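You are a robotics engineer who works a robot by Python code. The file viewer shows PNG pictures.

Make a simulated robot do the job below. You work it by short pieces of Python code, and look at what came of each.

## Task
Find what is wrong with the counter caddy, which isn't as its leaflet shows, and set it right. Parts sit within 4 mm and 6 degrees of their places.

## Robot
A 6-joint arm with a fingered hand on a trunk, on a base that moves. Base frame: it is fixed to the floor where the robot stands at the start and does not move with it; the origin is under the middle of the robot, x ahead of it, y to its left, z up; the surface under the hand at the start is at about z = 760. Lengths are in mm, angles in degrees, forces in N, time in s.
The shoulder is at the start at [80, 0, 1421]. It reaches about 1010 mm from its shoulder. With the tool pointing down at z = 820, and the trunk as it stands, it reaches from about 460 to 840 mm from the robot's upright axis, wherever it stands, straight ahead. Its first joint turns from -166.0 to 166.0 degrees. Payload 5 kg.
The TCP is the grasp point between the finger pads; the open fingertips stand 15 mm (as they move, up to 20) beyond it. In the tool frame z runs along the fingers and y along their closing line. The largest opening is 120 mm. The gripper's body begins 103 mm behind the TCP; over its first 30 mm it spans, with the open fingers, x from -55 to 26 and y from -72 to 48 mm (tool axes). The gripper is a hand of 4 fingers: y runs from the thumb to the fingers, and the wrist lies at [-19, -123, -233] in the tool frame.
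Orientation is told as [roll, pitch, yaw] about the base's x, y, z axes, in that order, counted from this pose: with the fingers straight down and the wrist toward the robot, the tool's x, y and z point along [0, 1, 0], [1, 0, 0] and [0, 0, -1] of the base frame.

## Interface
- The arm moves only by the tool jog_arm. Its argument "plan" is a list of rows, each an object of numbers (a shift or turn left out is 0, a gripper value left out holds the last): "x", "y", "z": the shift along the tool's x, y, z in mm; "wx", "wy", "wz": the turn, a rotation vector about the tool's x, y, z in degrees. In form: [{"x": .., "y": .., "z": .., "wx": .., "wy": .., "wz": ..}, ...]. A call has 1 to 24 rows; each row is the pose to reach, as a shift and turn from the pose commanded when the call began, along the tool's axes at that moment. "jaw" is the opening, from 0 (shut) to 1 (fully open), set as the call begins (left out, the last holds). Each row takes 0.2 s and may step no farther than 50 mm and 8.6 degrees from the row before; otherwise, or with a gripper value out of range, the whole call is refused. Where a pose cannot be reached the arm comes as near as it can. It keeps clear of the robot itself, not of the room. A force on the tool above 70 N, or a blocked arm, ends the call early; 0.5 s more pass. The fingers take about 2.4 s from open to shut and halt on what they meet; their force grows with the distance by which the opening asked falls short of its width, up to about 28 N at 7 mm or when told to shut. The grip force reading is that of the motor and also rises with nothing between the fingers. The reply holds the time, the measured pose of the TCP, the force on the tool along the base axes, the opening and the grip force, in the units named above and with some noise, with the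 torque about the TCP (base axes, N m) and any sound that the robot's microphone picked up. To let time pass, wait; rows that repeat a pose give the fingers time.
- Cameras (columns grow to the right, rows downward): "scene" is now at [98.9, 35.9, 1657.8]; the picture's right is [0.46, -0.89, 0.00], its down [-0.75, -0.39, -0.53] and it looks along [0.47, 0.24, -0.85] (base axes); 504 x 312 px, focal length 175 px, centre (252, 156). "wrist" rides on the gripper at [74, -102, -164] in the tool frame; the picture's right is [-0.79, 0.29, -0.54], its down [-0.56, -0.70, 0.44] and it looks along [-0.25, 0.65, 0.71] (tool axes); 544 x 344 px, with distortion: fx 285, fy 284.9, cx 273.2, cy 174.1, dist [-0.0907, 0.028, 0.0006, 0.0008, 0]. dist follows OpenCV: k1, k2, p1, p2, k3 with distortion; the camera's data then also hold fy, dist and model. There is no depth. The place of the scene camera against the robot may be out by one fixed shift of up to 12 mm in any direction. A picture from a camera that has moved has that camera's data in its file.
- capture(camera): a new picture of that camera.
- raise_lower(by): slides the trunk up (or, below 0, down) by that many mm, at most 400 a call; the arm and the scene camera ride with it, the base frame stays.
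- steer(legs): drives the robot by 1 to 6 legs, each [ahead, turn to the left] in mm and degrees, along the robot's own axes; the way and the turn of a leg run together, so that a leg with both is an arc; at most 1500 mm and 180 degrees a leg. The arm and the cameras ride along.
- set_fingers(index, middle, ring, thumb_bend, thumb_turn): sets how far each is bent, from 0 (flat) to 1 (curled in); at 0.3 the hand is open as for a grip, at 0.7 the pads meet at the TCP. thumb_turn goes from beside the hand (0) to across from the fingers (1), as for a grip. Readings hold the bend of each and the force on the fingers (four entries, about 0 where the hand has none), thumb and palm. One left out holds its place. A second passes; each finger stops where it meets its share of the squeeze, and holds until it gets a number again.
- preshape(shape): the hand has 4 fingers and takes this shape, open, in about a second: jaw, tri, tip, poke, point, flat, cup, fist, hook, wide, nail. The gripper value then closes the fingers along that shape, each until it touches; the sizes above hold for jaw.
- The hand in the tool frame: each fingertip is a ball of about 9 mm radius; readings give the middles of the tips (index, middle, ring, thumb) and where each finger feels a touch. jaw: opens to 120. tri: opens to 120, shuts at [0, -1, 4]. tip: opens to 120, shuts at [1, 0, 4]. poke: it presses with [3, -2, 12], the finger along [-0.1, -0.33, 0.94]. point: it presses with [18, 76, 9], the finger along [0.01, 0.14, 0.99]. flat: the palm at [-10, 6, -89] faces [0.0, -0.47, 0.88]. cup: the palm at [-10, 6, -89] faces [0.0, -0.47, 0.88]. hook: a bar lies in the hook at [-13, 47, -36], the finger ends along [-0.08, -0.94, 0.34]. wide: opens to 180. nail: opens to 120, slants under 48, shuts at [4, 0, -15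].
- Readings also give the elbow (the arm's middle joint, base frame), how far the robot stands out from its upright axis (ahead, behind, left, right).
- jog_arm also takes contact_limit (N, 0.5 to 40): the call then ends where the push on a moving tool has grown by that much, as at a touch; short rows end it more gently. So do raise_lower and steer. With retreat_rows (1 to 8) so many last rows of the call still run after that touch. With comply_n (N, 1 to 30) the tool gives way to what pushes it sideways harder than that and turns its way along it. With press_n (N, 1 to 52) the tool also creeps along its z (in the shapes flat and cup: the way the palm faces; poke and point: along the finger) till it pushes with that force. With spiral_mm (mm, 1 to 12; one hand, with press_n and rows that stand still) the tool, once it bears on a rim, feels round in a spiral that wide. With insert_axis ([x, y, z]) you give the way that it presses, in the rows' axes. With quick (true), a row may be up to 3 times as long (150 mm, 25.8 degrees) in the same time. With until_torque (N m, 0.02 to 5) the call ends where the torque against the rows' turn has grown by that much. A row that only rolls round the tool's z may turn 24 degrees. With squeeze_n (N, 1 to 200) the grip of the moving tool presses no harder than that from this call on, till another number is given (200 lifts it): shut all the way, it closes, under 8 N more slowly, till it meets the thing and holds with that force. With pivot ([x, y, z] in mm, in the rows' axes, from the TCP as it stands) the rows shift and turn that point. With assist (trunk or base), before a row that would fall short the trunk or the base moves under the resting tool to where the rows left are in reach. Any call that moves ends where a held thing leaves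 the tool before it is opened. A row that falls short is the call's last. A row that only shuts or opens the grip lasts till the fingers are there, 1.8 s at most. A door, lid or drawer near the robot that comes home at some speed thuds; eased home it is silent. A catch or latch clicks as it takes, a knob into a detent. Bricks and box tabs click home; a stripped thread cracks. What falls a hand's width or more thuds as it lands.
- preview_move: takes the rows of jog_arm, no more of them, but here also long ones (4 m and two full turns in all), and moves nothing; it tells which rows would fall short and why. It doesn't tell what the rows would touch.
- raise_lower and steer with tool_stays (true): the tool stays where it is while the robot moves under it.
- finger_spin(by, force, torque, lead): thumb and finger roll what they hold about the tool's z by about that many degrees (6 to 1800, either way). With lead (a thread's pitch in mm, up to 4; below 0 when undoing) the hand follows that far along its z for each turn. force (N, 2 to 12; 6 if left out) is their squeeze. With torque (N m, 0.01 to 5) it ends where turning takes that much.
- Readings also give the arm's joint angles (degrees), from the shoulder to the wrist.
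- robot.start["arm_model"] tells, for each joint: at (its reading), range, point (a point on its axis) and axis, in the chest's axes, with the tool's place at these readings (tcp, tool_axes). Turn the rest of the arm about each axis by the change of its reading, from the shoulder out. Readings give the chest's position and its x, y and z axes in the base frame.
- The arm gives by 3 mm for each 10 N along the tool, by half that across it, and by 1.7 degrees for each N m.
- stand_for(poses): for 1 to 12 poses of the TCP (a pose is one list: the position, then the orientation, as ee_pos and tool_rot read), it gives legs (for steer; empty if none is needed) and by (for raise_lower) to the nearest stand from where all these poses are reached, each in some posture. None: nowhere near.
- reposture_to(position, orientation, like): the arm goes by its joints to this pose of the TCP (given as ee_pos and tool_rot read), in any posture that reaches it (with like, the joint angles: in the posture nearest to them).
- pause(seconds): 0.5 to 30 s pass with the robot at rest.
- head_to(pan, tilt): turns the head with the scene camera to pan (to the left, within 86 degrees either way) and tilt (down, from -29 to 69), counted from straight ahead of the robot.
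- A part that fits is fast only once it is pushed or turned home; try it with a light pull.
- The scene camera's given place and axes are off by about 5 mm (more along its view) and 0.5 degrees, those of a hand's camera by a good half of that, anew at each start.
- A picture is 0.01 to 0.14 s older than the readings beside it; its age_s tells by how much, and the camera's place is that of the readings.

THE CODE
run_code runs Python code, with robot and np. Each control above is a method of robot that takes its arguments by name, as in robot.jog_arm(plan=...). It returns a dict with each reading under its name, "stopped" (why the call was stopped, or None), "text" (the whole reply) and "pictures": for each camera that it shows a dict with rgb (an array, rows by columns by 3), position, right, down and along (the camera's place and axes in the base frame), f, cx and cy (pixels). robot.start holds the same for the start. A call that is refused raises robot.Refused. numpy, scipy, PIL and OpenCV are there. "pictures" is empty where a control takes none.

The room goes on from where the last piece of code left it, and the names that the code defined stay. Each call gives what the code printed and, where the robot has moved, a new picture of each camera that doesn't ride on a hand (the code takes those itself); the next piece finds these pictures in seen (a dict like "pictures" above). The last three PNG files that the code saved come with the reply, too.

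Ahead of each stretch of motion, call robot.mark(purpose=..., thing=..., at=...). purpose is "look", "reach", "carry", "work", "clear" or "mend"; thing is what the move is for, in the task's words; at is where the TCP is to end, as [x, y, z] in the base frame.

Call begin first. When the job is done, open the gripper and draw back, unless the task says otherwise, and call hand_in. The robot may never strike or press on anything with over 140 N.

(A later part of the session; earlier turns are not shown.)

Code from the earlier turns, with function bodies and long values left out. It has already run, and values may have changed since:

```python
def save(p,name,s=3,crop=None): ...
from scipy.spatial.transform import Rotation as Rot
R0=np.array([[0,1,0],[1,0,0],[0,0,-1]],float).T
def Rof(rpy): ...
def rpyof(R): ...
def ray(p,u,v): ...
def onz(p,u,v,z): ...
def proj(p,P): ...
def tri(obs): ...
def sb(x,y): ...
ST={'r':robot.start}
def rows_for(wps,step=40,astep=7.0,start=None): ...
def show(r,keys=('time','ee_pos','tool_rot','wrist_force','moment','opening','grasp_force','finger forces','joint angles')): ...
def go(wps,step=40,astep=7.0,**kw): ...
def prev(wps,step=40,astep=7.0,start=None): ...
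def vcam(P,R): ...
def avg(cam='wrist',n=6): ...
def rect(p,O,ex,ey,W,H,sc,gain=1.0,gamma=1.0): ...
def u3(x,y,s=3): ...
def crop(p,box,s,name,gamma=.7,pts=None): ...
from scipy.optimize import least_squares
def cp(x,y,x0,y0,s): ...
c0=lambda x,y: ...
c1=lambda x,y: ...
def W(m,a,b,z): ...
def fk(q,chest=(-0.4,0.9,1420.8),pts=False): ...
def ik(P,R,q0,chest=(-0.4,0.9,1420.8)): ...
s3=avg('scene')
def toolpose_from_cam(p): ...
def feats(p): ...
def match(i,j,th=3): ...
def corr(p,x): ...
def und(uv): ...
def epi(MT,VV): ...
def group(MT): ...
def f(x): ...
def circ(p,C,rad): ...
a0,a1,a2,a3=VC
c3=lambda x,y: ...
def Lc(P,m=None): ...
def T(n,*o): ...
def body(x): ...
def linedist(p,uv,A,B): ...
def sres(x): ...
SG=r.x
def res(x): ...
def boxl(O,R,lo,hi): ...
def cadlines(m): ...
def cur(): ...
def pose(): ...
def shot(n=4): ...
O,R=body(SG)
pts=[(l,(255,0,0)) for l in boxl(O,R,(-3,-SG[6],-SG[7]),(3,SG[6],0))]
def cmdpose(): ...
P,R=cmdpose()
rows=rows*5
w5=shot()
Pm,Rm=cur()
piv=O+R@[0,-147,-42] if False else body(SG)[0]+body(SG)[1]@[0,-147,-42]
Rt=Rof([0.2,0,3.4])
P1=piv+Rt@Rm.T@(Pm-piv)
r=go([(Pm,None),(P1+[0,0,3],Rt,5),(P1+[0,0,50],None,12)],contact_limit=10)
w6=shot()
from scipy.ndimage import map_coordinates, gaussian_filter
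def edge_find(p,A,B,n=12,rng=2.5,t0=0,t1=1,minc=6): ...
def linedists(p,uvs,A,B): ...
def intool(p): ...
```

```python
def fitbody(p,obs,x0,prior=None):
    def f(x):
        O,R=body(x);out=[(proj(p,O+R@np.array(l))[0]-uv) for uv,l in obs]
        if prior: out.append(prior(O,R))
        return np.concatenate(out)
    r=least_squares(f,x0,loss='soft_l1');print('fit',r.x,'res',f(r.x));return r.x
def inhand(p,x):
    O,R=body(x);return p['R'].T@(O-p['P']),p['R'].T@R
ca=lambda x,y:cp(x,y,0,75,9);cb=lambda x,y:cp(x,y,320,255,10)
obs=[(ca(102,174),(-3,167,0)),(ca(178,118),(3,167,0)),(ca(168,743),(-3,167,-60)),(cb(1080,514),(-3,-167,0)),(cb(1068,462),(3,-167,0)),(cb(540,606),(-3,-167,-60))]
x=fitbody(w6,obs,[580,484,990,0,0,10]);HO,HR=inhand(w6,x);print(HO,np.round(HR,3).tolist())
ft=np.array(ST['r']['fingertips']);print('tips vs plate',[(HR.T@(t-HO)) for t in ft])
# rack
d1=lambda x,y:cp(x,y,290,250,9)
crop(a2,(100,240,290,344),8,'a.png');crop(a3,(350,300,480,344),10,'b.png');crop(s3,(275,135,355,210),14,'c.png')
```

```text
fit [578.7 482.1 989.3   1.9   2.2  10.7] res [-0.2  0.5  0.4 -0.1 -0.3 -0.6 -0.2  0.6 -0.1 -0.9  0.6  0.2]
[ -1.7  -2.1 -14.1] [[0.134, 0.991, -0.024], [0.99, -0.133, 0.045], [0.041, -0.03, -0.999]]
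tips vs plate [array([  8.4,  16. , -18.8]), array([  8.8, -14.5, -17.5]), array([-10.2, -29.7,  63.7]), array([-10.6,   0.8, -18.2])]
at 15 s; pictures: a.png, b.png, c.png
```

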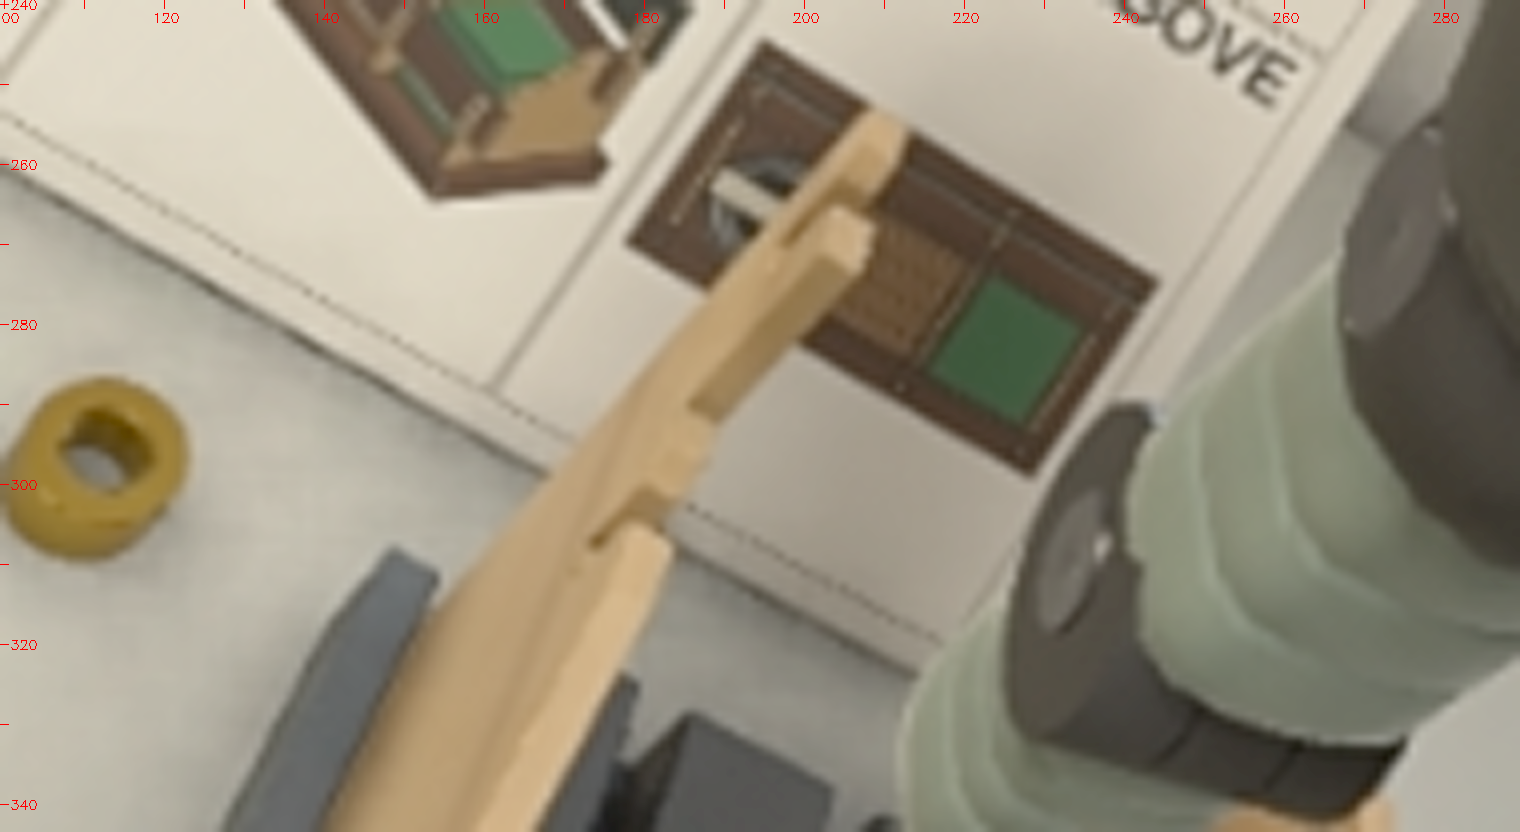

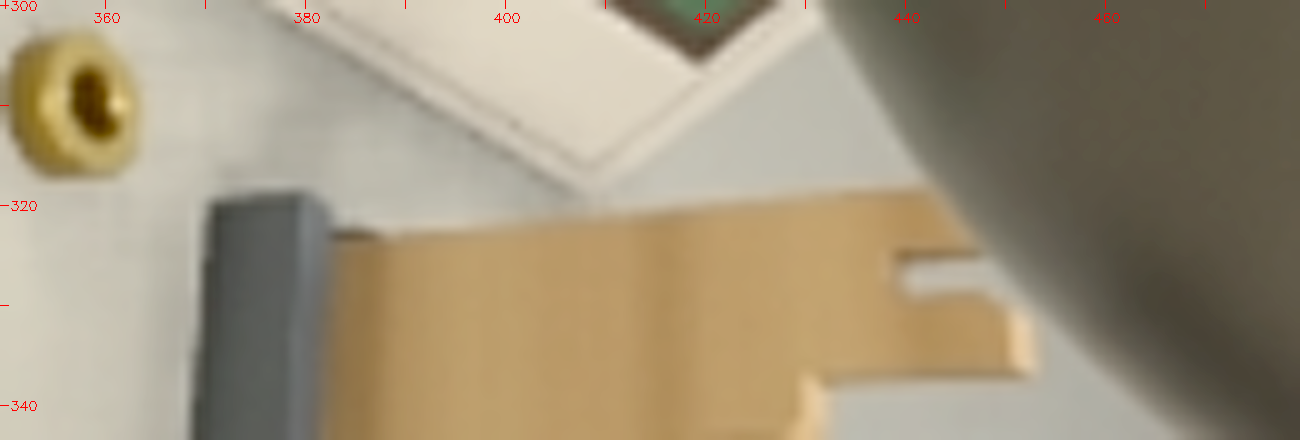

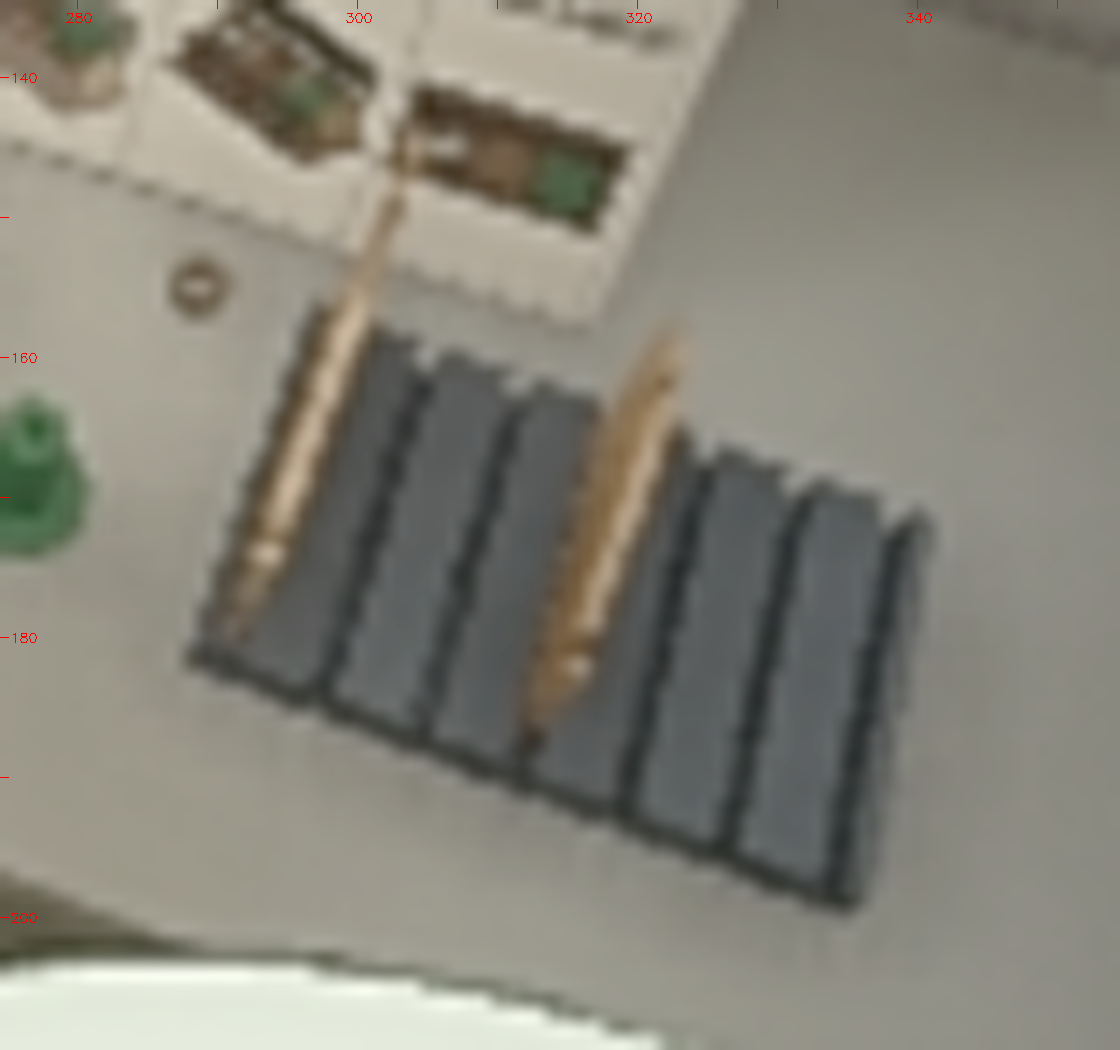

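```python
e2=lambda x,y:cp(x,y,100,240,8);e3=lambda x,y:cp(x,y,350,300,10);es=lambda x,y:cp(x,y,275,135,14)
T('rack BL top',(a2,*e2(393,547)),(a3,*e3(303,192)))
T('rack BL bot',(a2,*e2(325,620)),(a3,*e3(210,200)))
T('post front top',(a2,*e2(828,250)),(a3,*e3(1012,372)))
T('post foot',(a2,*e2(690,405)),(a3,*e3(815,385)))
print('FL bottom',onz(a1,*d1(153,790),765),'FL top',onz(a1,*d1(238,800),787))
for xy in[(225,655),(330,690),(425,738),(525,778),(627,812),(728,848),(837,892)]: print(onz(s3,*es(*xy),787))
for xy in[(318,300),(424,372),(513,402),(704,468),(797,500),(893,535),(928,505)]: print('back',onz(s3,*es(*xy),787))
```

```text
rack BL top [ 157.2 -436.4  782.4] [0.1 0.1] [701.   50.3 782.4]
rack BL bot [ 156.7 -435.3  760.3] [0.4 0.4] [700.5  51.3 760.3]
post front top [ 123.2 -448.2  912.3] [1. 1.] [667.8  36.4 912.3]
post foot [ 122.3 -447.9  879.2] [0.5 0.5] [667.   36.7 879.2]
FL bottom [530.3  43.6 765. ] FL top [527.4  40.8 787. ]
[538.7  29.3 787. ]
[543.5 -11.4 787. ]
[541.4 -49.8 787. ]
[543.3 -88.  787. ]
[ 547.8 -125.6  787. ]
[ 551.2 -162.4  787. ]
[ 553. -202.  787.]
back [708.7  51.9 787. ]
back [695.4   1.2 787. ]
back [698.4 -35.6 787. ]
back [ 704. -113.  787.]
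back [ 706.8 -149.8  787. ]
back [ 708.7 -187.4  787. ]
back [ 728.5 -196.8  787. ]
at 15 s; pictures: none, as the robot has not moved
```

```python
def Rz(a): return Rot.from_euler('z',a,degrees=True).as_matrix()
def toolfor(O,R): 
    Rt=R@HR.T; return np.array(O,float)-Rt@HO,Rt
Pa,Ra=toolfor((630,-196,782+45+60),Rz(-86.4)); print(Pa,rpyof(Ra))
wps=[((575,330,990),(0,0,-15)),((585,100,990),(0,1,-55)),((610,-110,980),(-1,2,-85)),(Pa+[-4,12,55],Ra),(Pa,Ra,30)]
print(len(rows_for(wps,45,7)))
pr=prev(wps,45,7)
if 'every row is in reach' in pr:
    go(wps,45,7);pose();w7=shot();crop(w7,(0,0,544,344),3,'a.png')
```

```text
[ 631.2 -198.8  873. ] [ -1.4  -2.6 -94.1]
20
every row is in reach
fingertips at the last pose, as now bent (base frame): [[649.0, -202.0, 868.0], [618.0, -205.0, 869.0], [602.0, -187.0, 951.0], [632.0, -185.0, 869.0]]
stopped: None | time=19.1 ee_pos=[632.9, -196.2, 872.3] tool_rot=[-1.4, -2.6, -93.7] wrist_force=[0.4, -0.3, -0.7] moment=[-0.02, 0.01, 0.01] opening=0.2 grasp_force=27.8 finger forces=[18.3, 13.2, 0.0, 0.0, 31.5, 0.0] joint angles=[6.5, 25.7, 0.0, 75.9, -40.1, -98.3, 79.6]
pose [ 635.6 -196.1  873.3] [-1.39, -2.52, -93.71]
at 19 s; pictures: scene, a.png
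```

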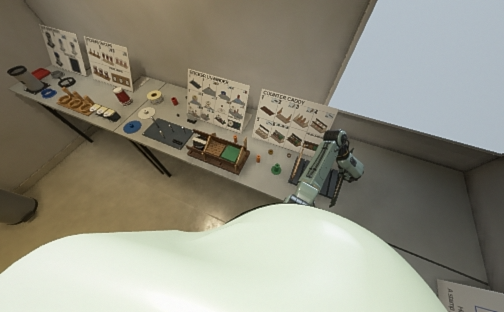

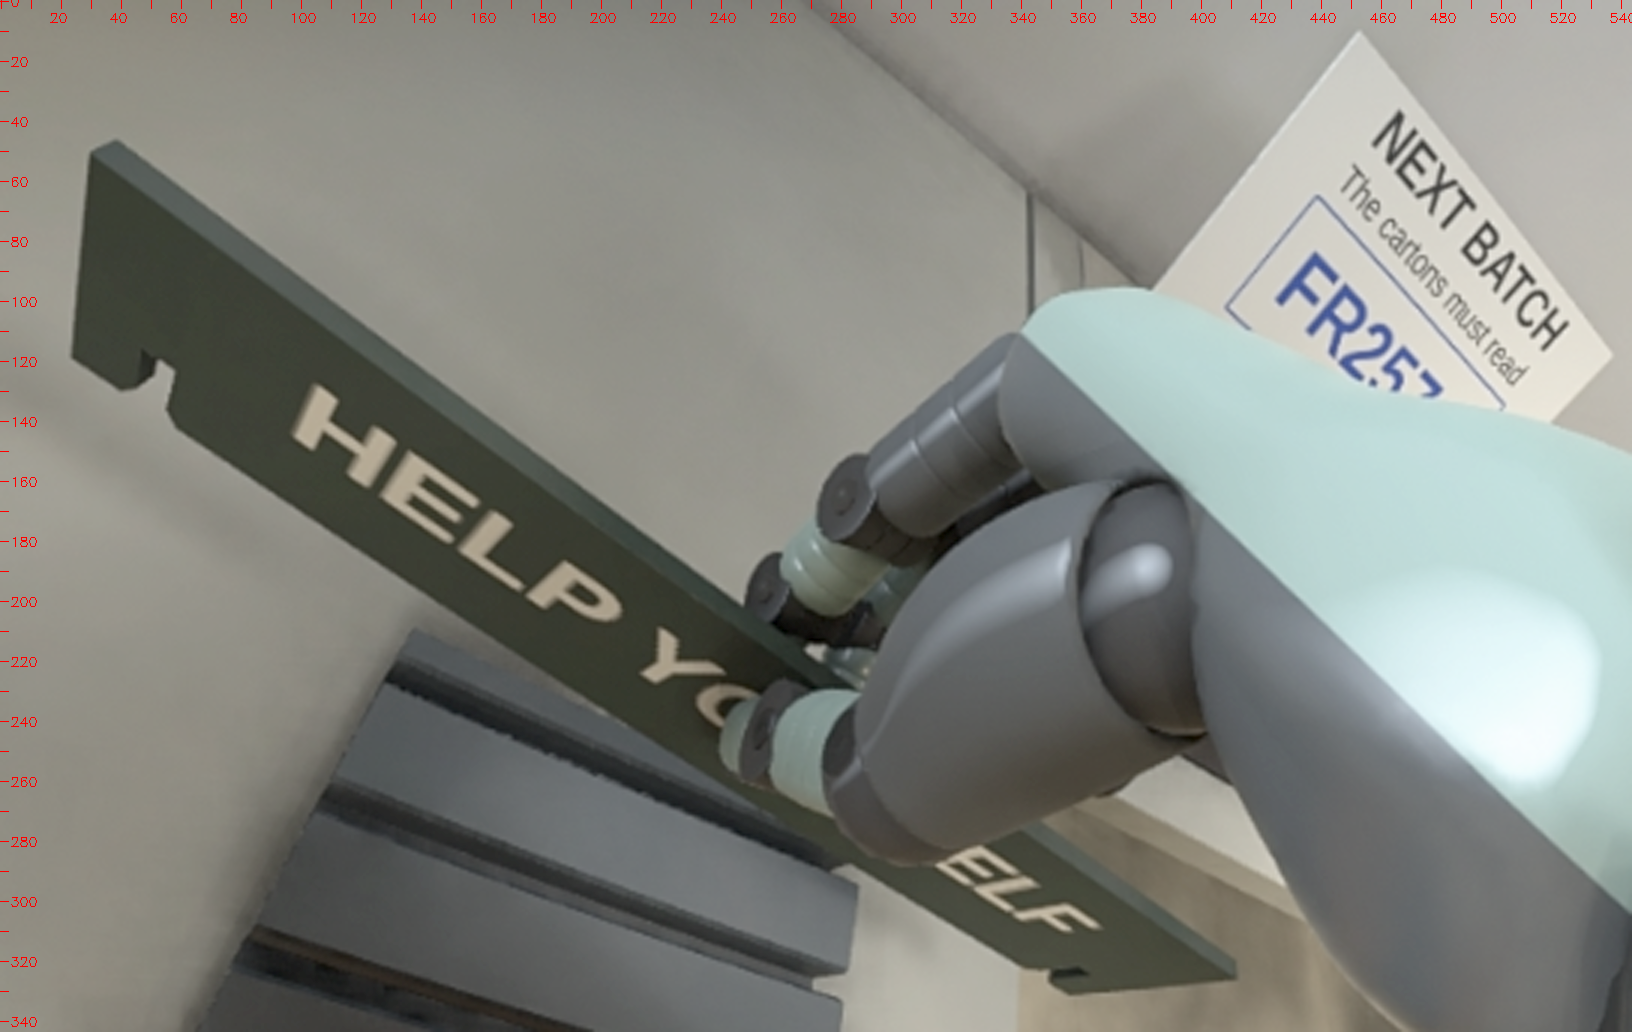

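```python
print(ST['r']['fingertips'],ST['r'].get('touch'))
crop(w7,(10,35,90,150),8,'a.png');crop(w7,(300,265,425,340),10,'b.png');crop(w7,(55,195,300,344),6,'c.png',gamma=.6)
```

```text
[[14.3, 5.0, 4.6], [-10.5, 7.8, 4.3], [-34.1, -5.3, -77.3], [5.7, -13.3, 2.7]] [[14.6, 0.5, 5.3], [-11.1, 0.5, 2.9], None, [4.1, -5.9, 4.5]]
at 19 s; pictures: a.png, b.png, c.png
```

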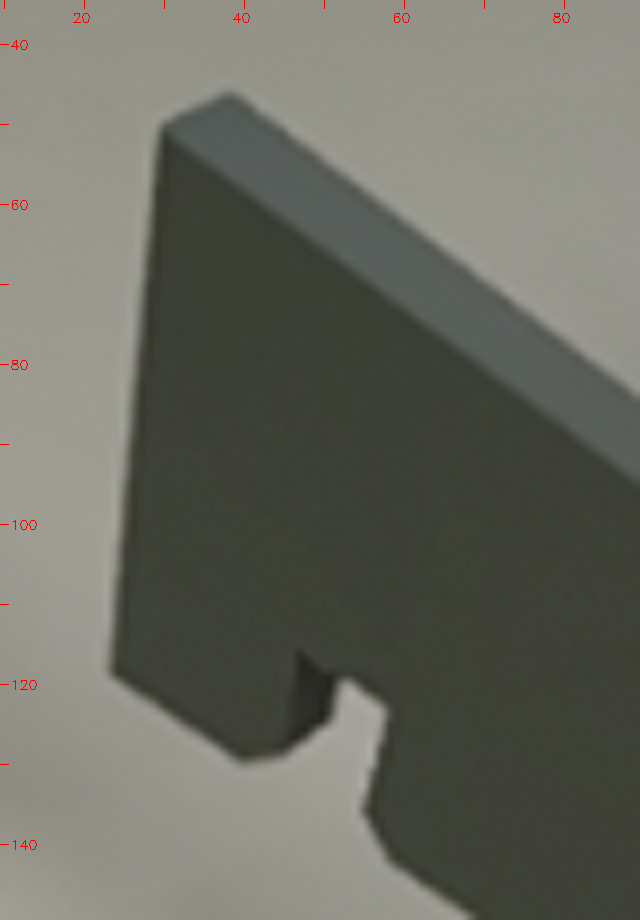

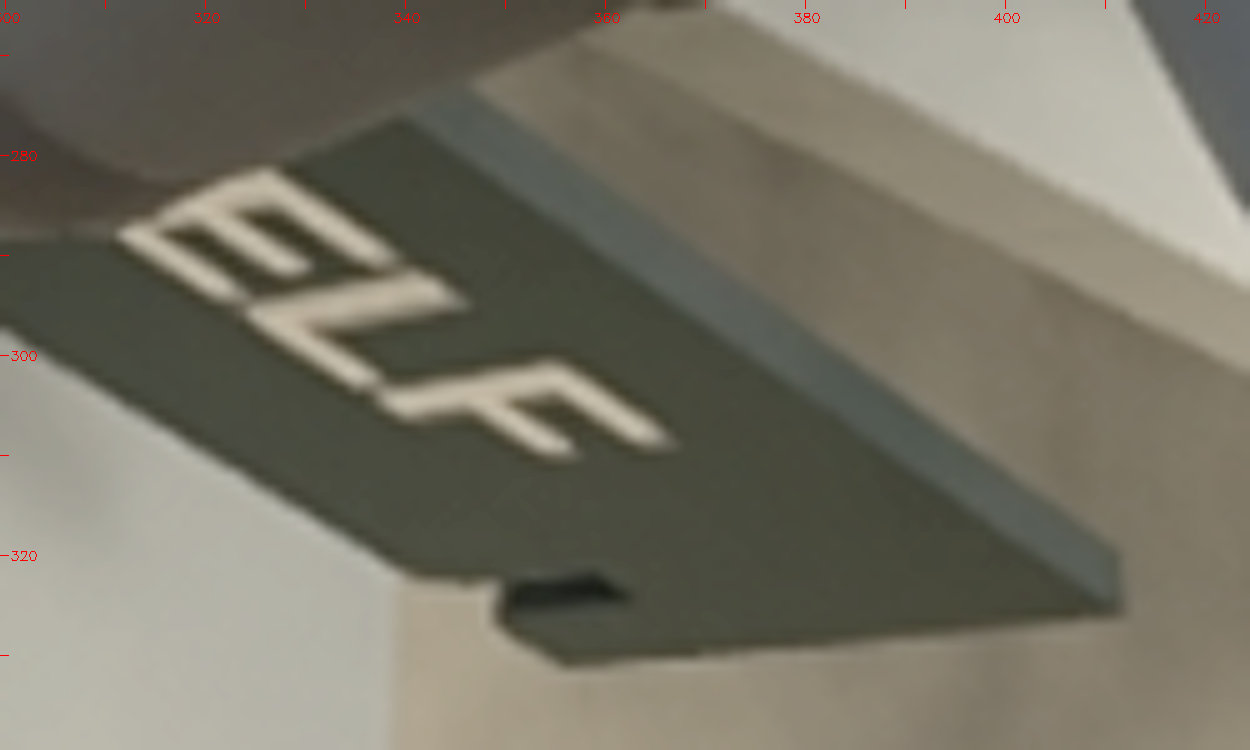

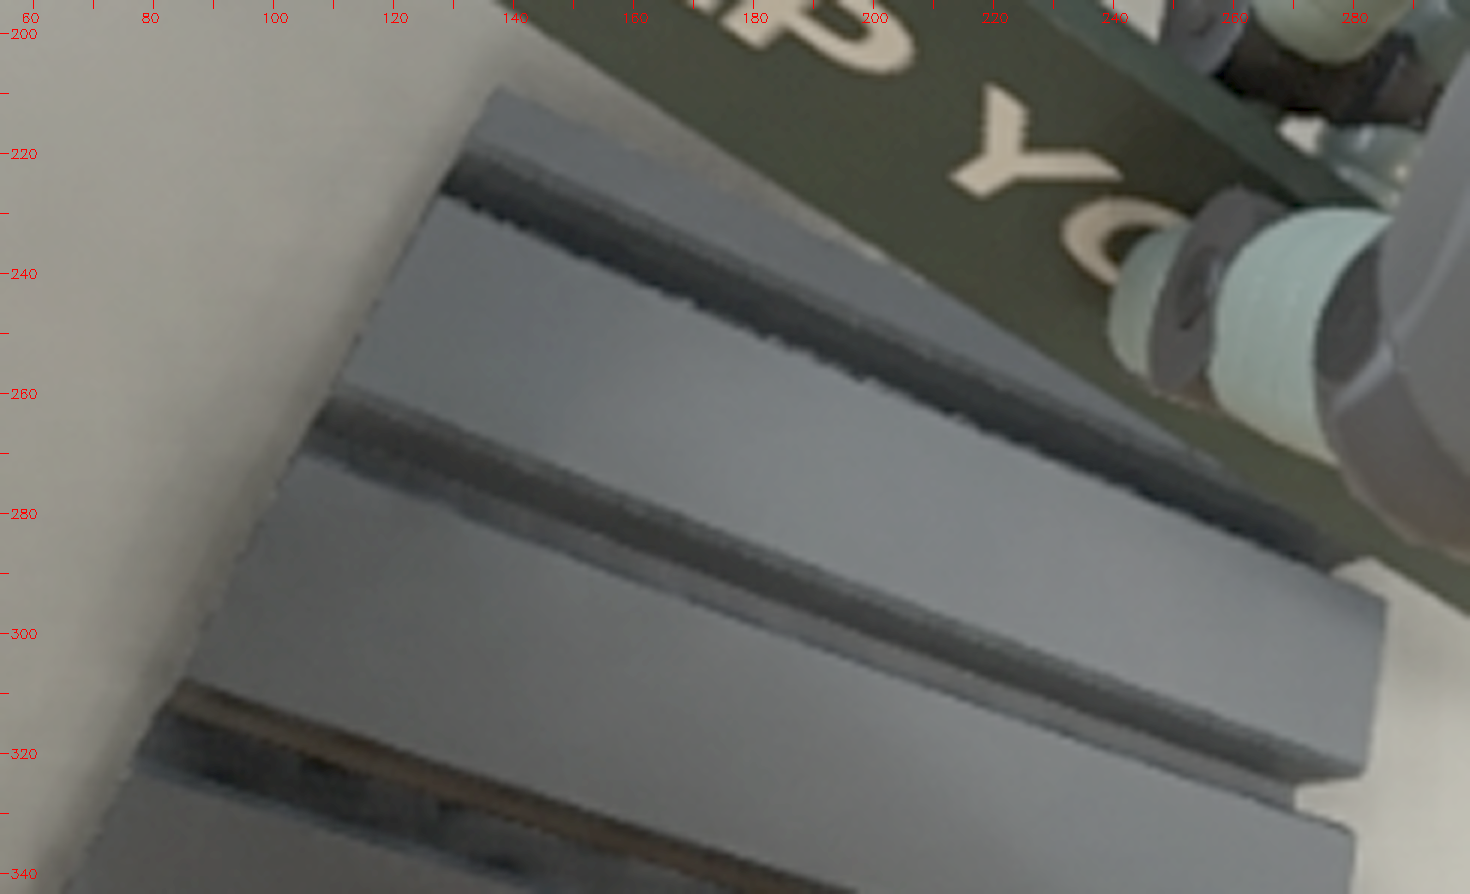

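```python
ca=lambda x,y:cp(x,y,10,35,8);cb=lambda x,y:cp(x,y,300,265,10);cc=lambda x,y:cp(x,y,55,195,6)
obs=[(ca(161,125),(-3,167,0)),(ca(233,91),(3,167,0)),(ca(110,675),(-3,167,-60)),(cb(1122,614),(-3,-167,0)),(cb(1119,550),(3,-167,0)),(cb(566,666),(-3,-167,-60))]
x=fitbody(w7,obs,[630,-196,890,0,0,-86]);HO,HR=inhand(w7,x);print(HO,np.round(HR,3).tolist())
ft=np.array(ST['r']['fingertips']);print('tips vs plate',[(HR.T@(t-HO)) for t in ft])
for n,xy in dict(outerB=(497,87),s7farB=(468,142),s7nearB=(438,192),s7nearF=(1385,600),s6farB=(338,378),s6nearB=(295,457),s6farF=(1366,768),s6nearF=(1354,832),s5farB=(185,672),s5nearB=(130,768),s5far=(858,890)).items(): print(n,onz(w7,*cc(*xy),782))
o,d=ray(w7,*cc(1294,782));xF=onz(w7,*cc(1366,768),782)[0];print('floor',o+d*(xF-o[0])/d[0])
o,d=ray(w7,*cc(1294,808));print('floor',o+d*(xF-o[0])/d[0])
```

```text
fit [ 639.4 -193.9  887.2    4.7    0.8  -92.1] res [-0.3  0.4  0.5  0.1 -0.3 -0.8 -0.   0.1 -0.2 -0.3  0.5  0.2]
[  3.3  -1.8 -14. ] [[0.029, 0.994, -0.106], [0.998, -0.023, 0.061], [0.058, -0.107, -0.993]]
tips vs plate [array([  8.2,   8.8, -19.2]), array([ 10.3, -15.9, -16.1]), array([ -8.2, -30.3,  66.5]), array([-10.4,   0.9, -17.5])]
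outerB [ 721.2 -208.   782. ]
s7farB [ 720.5 -198.5  782. ]
s7nearB [ 720.3 -190.   782. ]
s7nearF [ 551.8 -200.   782. ]
s6farB [ 718.4 -161.7  782. ]
s6nearB [ 717.8 -150.8  782. ]
s6farF [ 549.2 -172.5  782. ]
s6nearF [ 549.2 -162.4  782. ]
s5farB [ 715.6 -124.2  782. ]
s5nearB [ 715.3 -113.3  782. ]
s5far [ 626.5 -129.7  782. ]
floor [ 549.2 -172.   761.3]
floor [ 549.2 -167.6  763. ]
at 19 s; pictures: none, as the robot has not moved
```

```python
RK=dict(psi=3.76,c7=np.array([636,-199.6]),pitch=37.7,top=782)
Pa,Ra=toolfor((636,-199.6,782+9+60),Rz(3.76-90)); print(Pa,rpyof(Ra))
go([(Pa,Ra,12)],astep=3,squeeze_n=12);print(ST['r']['fingertips']);pose();w8=shot()
O=w8['P']+w8['R']@HO;R=w8['R']@HR
crop(w8,(0,0,544,344),3,'a.png',pts=[(l,(255,0,0)) for l in boxl(O,R,(-3,-167,-60),(3,167,0))])
```

```text
[ 631.4 -202.5  837.5] [ -6.1  -3.5 -87.5]
stopped: None | time=20.4 ee_pos=[629.7, -203.6, 836.9] tool_rot=[-5.9, -3.6, -87.6] wrist_force=[-0.8, -0.2, -1.1] moment=[0.0, 0.04, 0.0] opening=0.2 grasp_force=12.1 finger forces=[4.7, 7.2, 0.0, 0.0, 12.0, 0.0] joint angles=[6.9, 25.4, 0.0, 70.0, -41.1, -92.7, 75.9]
[[10.0, 3.7, 4.4], [-11.2, 9.9, 5.2], [-34.1, -5.3, -77.3], [-5.9, -11.6, 2.4]]
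pose [ 630.7 -203.1  839. ] [-5.88, -3.73, -87.58]
at 20 s; pictures: scene, a.png
```

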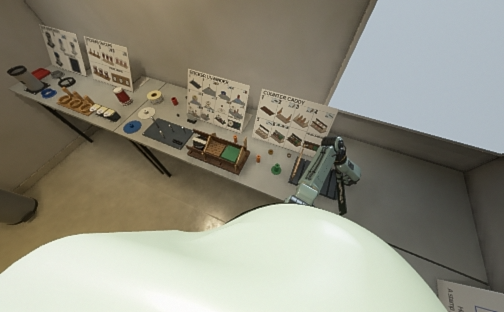

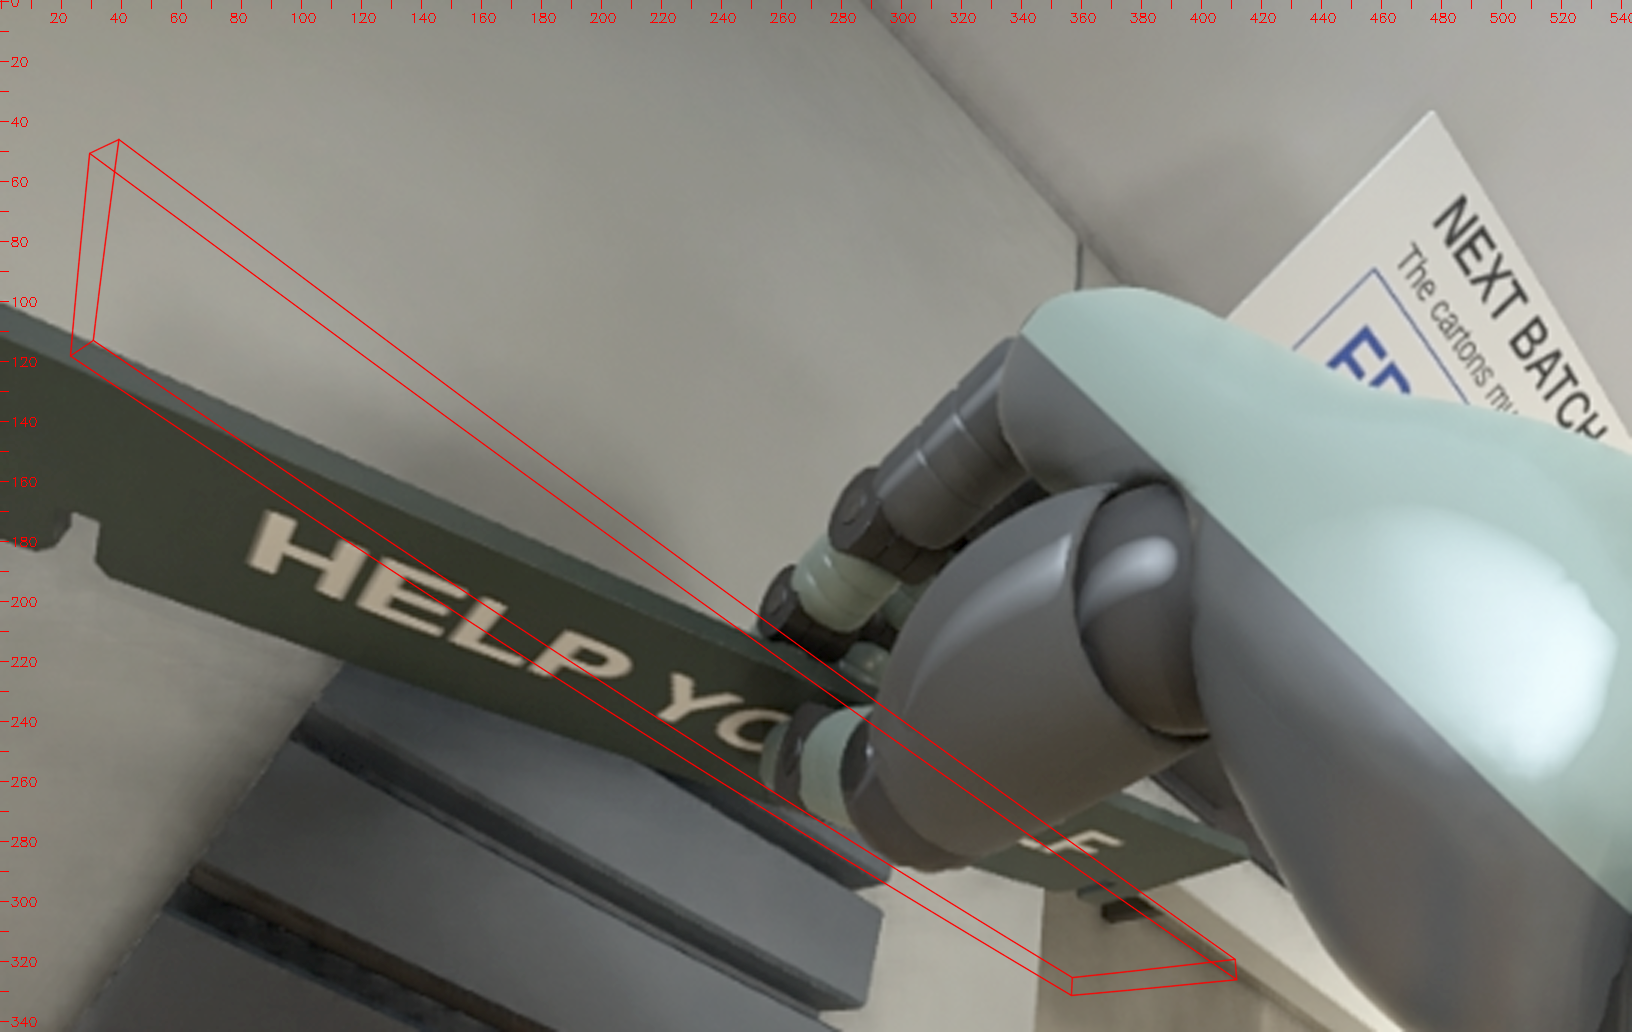

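```python
print(ST['r']['text'])
r=robot.pause(seconds=1.0);ST['r']=r;show(r);print(r['fingertips'],r['bend'])
w9=shot();print(np.abs(w9['rgb'].astype(int)-w8['rgb']).mean())
crop(w9,(0,90,130,230),7,'a.png');crop(w9,(320,250,430,320),10,'b.png');crop(w9,(0,0,544,344),3,'c.png')
```

```text
time: 20.4
ee_pos: [629.7, -203.6, 836.9]
tool_rot: [-5.9, -3.6, -87.6]
wrist_force: [-0.8, -0.2, -1.1]
moment: [0.0, 0.04, 0.0]
opening: 0.2
grasp_force: 12.1
shape: tri
bend: [0.7, 0.69, 1.0, 0.68, 1.0]
finger forces: [4.7, 7.2, 0.0, 0.0, 12.0, 0.0]
fingertips: [[10.0, 3.7, 4.4], [-11.2, 9.9, 5.2], [-34.1, -5.3, -77.3], [-5.9, -11.6, 2.4]]
touch: [[9.0, -2.2, 4.4], [-12.8, 3.0, 4.7], -, [-4.2, -5.7, 3.8]]
joint angles: [6.9, 25.4, 0.0, 70.0, -41.1, -92.7, 75.9]
elbow: [289.1, -24.9, 1071.2]
joints allow a turn about the tool's z of: [40.0, -170.0]
trunk travel left (down, up): [-700.0, 140.0]
robot x, y, heading: [2.1, -5.7, 0.1]
stands out: [733.0, 296.0, 338.0, 338.0]
chest position: [0.1, 0.3, 1420.3]
chest axes: [[1.0, 0.0, -0.0002], [0.0, 1.0, 0.0], [0.0002, 0.0, 1.0]]
head pan, tilt: [27.3, 57.8]
stopped: None | time=21.4 ee_pos=[629.6, -203.6, 836.6] tool_rot=[-5.8, -3.7, -87.7] wrist_force=[0.1, -0.3, -1.0] moment=[0.01, -0.01, 0.0] opening=0.4 grasp_force=12.0 finger forces=[5.5, 7.0, 0.0, 0.0, 12.6, 0.1] joint angles=[6.9, 25.4, 0.0, 70.0, -41.0, -92.7, 76.0]
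[[9.8, 4.4, 5.3], [-10.9, 9.1, 4.0], [-34.1, -5.3, -77.3], [-3.9, -11.7, 3.4]] [0.7, 0.7, 1.0, 0.68, 1.0]
9.674432854537164
at 21 s; pictures: scene, a.png, b.png, c.png
```

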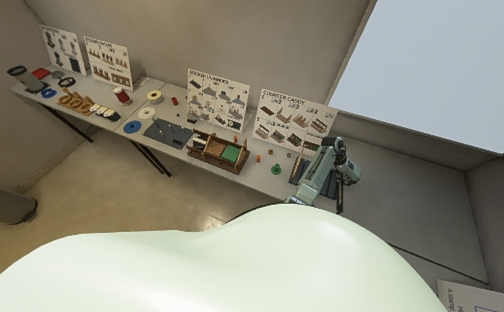

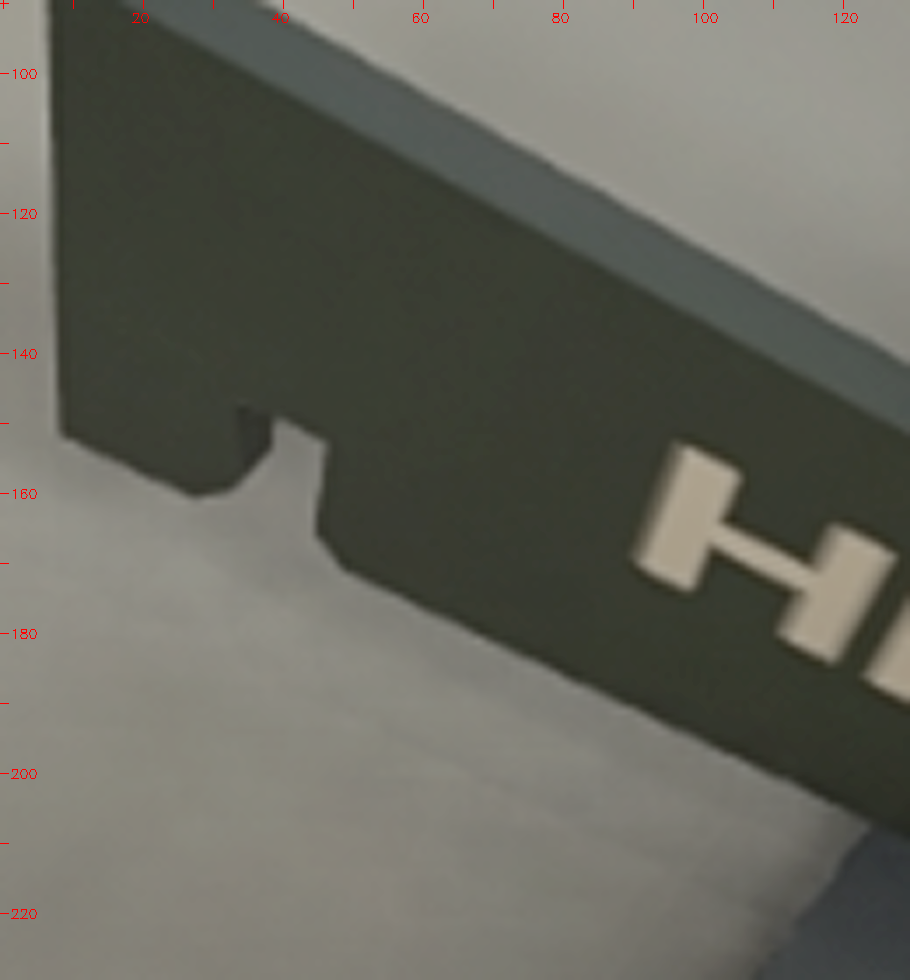

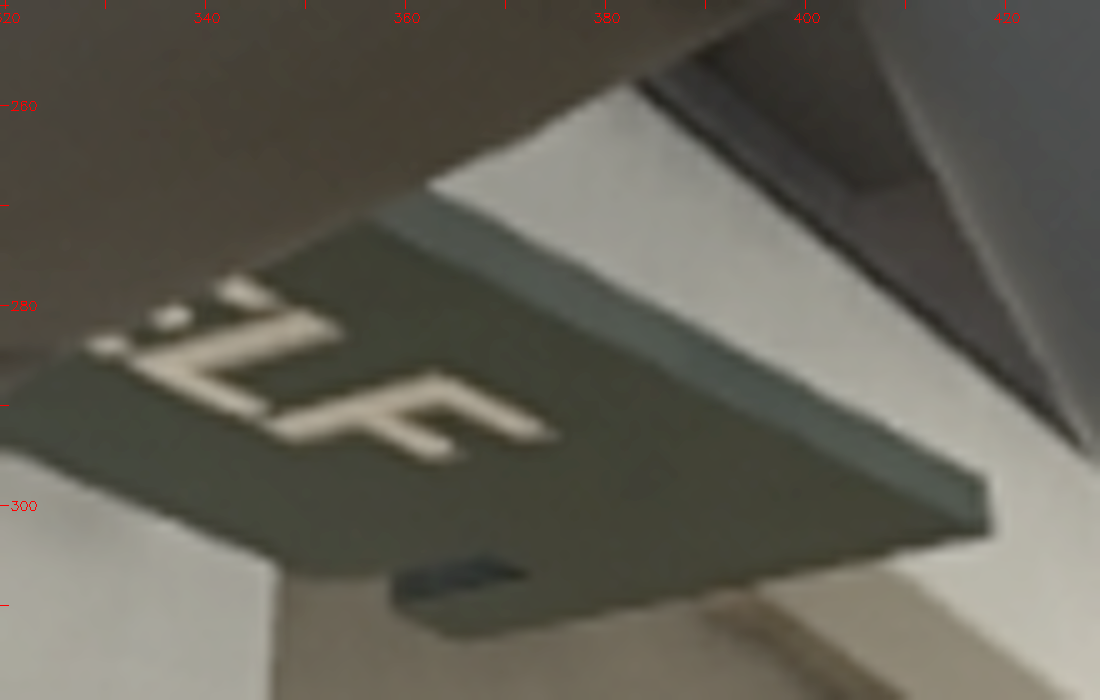

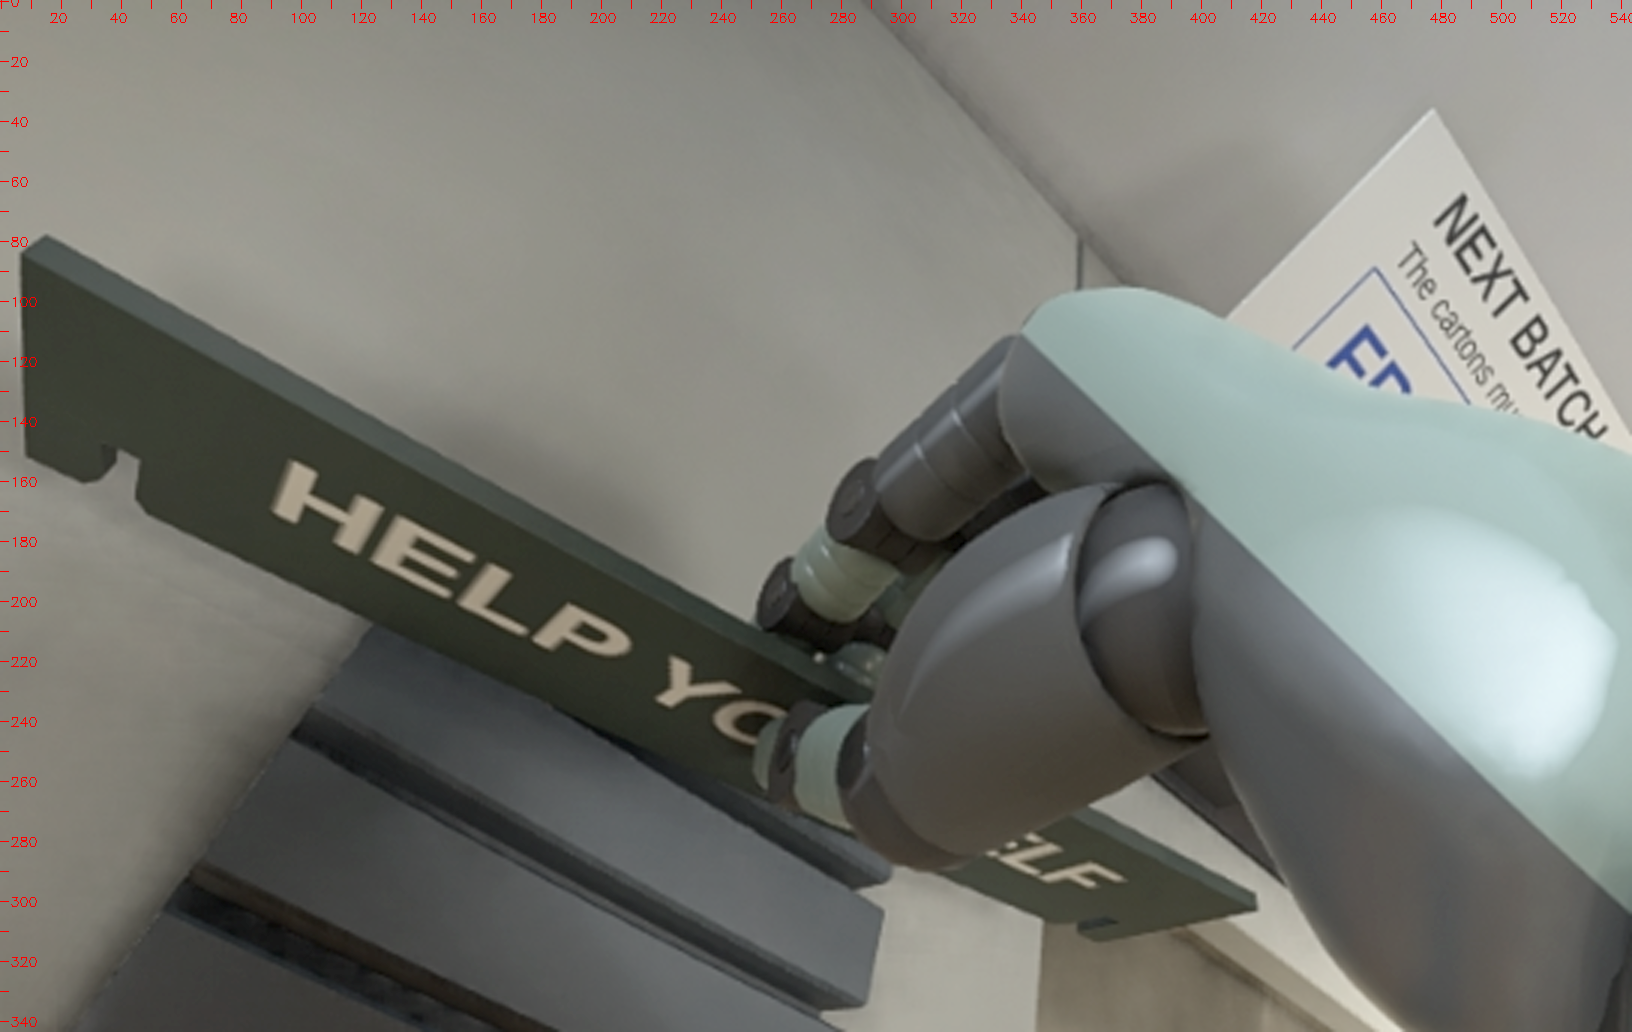

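```python
def plate_edges(L,H,t=3):
    # (A,B,t0,t1): visible edges of a long plate held at its middle, seen from the thumb side
    f=lambda *v:np.array(v,float)
    return [(f(t,L,0),f(t,-L,0),.02,.33),(f(t,L,0),f(t,-L,0),.82,.98),(f(-t,L,-H),f(-t,-L,-H),.12,.28),(f(-t,L,-H),f(-t,-L,-H),.72,.87),(f(-t,L,0),f(-t,L,-H),.1,.9),(f(-t,-L,0),f(-t,-L,-H),.1,.9)]
def refine(p,E,x0,rngs=(6,3,1.5,1.5),prior=None,verbose=True,n=10):
    x=np.array(x0,float)
    for rg in rngs:
        O,R=body(x);D=[(A,B,edge_find(p,O+R@A,O+R@B,n,rg,t0,t1)) for A,B,t0,t1 in E]
        def f(y):
            O,R=body(y);o=[linedists(p,uv,O+R@A,O+R@B) for A,B,uv in D]
            o.append((y-x0)*.02)
            if prior: o.append(prior(O,R))
            return np.concatenate(o)
        x=least_squares(f,x,loss='cauchy',f_scale=max(.4,rg/3)).x
    e=f(x)
    if verbose: print('edges',[len(d[2]) for d in D],'med',round(float(np.median(abs(e))),2),'max',round(float(abs(e).max()),1),np.round(x,1))
    return x
def xof(O,R): return np.r_[O,Rot.from_matrix(R).as_euler('xyz',degrees=True)]
ca=lambda x,y:cp(x,y,0,0,3);cb=lambda x,y:cp(x,y,320,250,10)
obs=[(ca(21,252),(-3,167,0)),(ca(46,235),(3,167,0)),(cp(62,436,0,90,7),(-3,167,-60)),(cb(993,535),(-3,-167,0)),(cb(986,480),(3,-167,0)),(cb(455,640),(-3,-167,-60))]
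x=fitbody(w9,obs,[630,-196,850,0,0,-80]);ES=plate_edges(167,60);x=refine(w9,ES,x,(2,1.5));HO,HR=inhand(w9,x)
def handang(HR): return np.round(Rot.from_matrix(R0@HR).as_euler('xyz',degrees=True),1)
print(HO,handang(HR))
for i in range(2):
    r=robot.pause(seconds=0.5);ST['r']=r;p=shot(1);x=refine(p,ES,xof(p['P']+p['R']@HO,p['R']@HR),(14,8,4,2,1.5));HO,HR=inhand(p,x);print(r['time'],HO,handang(HR),r['fingertips'],r['finger forces'])
O,R=body(x);crop(p,(0,0,544,344),3,'a.png',pts=[(l,(255,0,0)) for l in boxl(O,R,(-3,-167,-60),(3,167,0))])
```

```text
fit [ 631.8 -201.4  852.2   -2.2    1.4  -79.6] res [-0.4  0.8  0.7 -0.1 -0.4 -0.8 -0.1  0.4 -0.5 -0.6  1.3  0.2]
edges [10, 10, 10, 8, 10, 10] med 0.05 max 0.2 [ 631.7 -201.6  851.9   -2.1    1.8  -79.5]
[ -0.3  -0.6 -13.5] [4.2 4.6 8.6]
edges [10, 10, 10, 8, 10, 10] med 0.05 max 0.2 [ 631.7 -201.6  851.9   -2.1    1.7  -79.6]
21.9 [ -0.2  -0.6 -13.4] [4.2 4.5 8.6] [[9.8, 4.4, 5.3], [-10.9, 9.1, 4.0], [-34.1, -5.3, -77.3], [-3.9, -11.7, 3.4]] [5.4, 7.1, 0.0, 0.1, 12.4, 0.0]
edges [10, 10, 10, 10, 10, 10] med 0.06 max 0.3 [ 631.8 -201.   852.    -2.4    0.4  -81.8]
22.5 [ -0.1  -1.1 -13.6] [3.8 3.5 6.2] [[11.4, 6.0, 4.4], [-10.6, 8.0, 4.6], [-34.1, -5.3, -77.3], [-2.9, -11.6, 2.3]] [5.8, 6.5, 0.0, 0.0, 12.4, 0.1]
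at 22 s; pictures: scene, a.png
```

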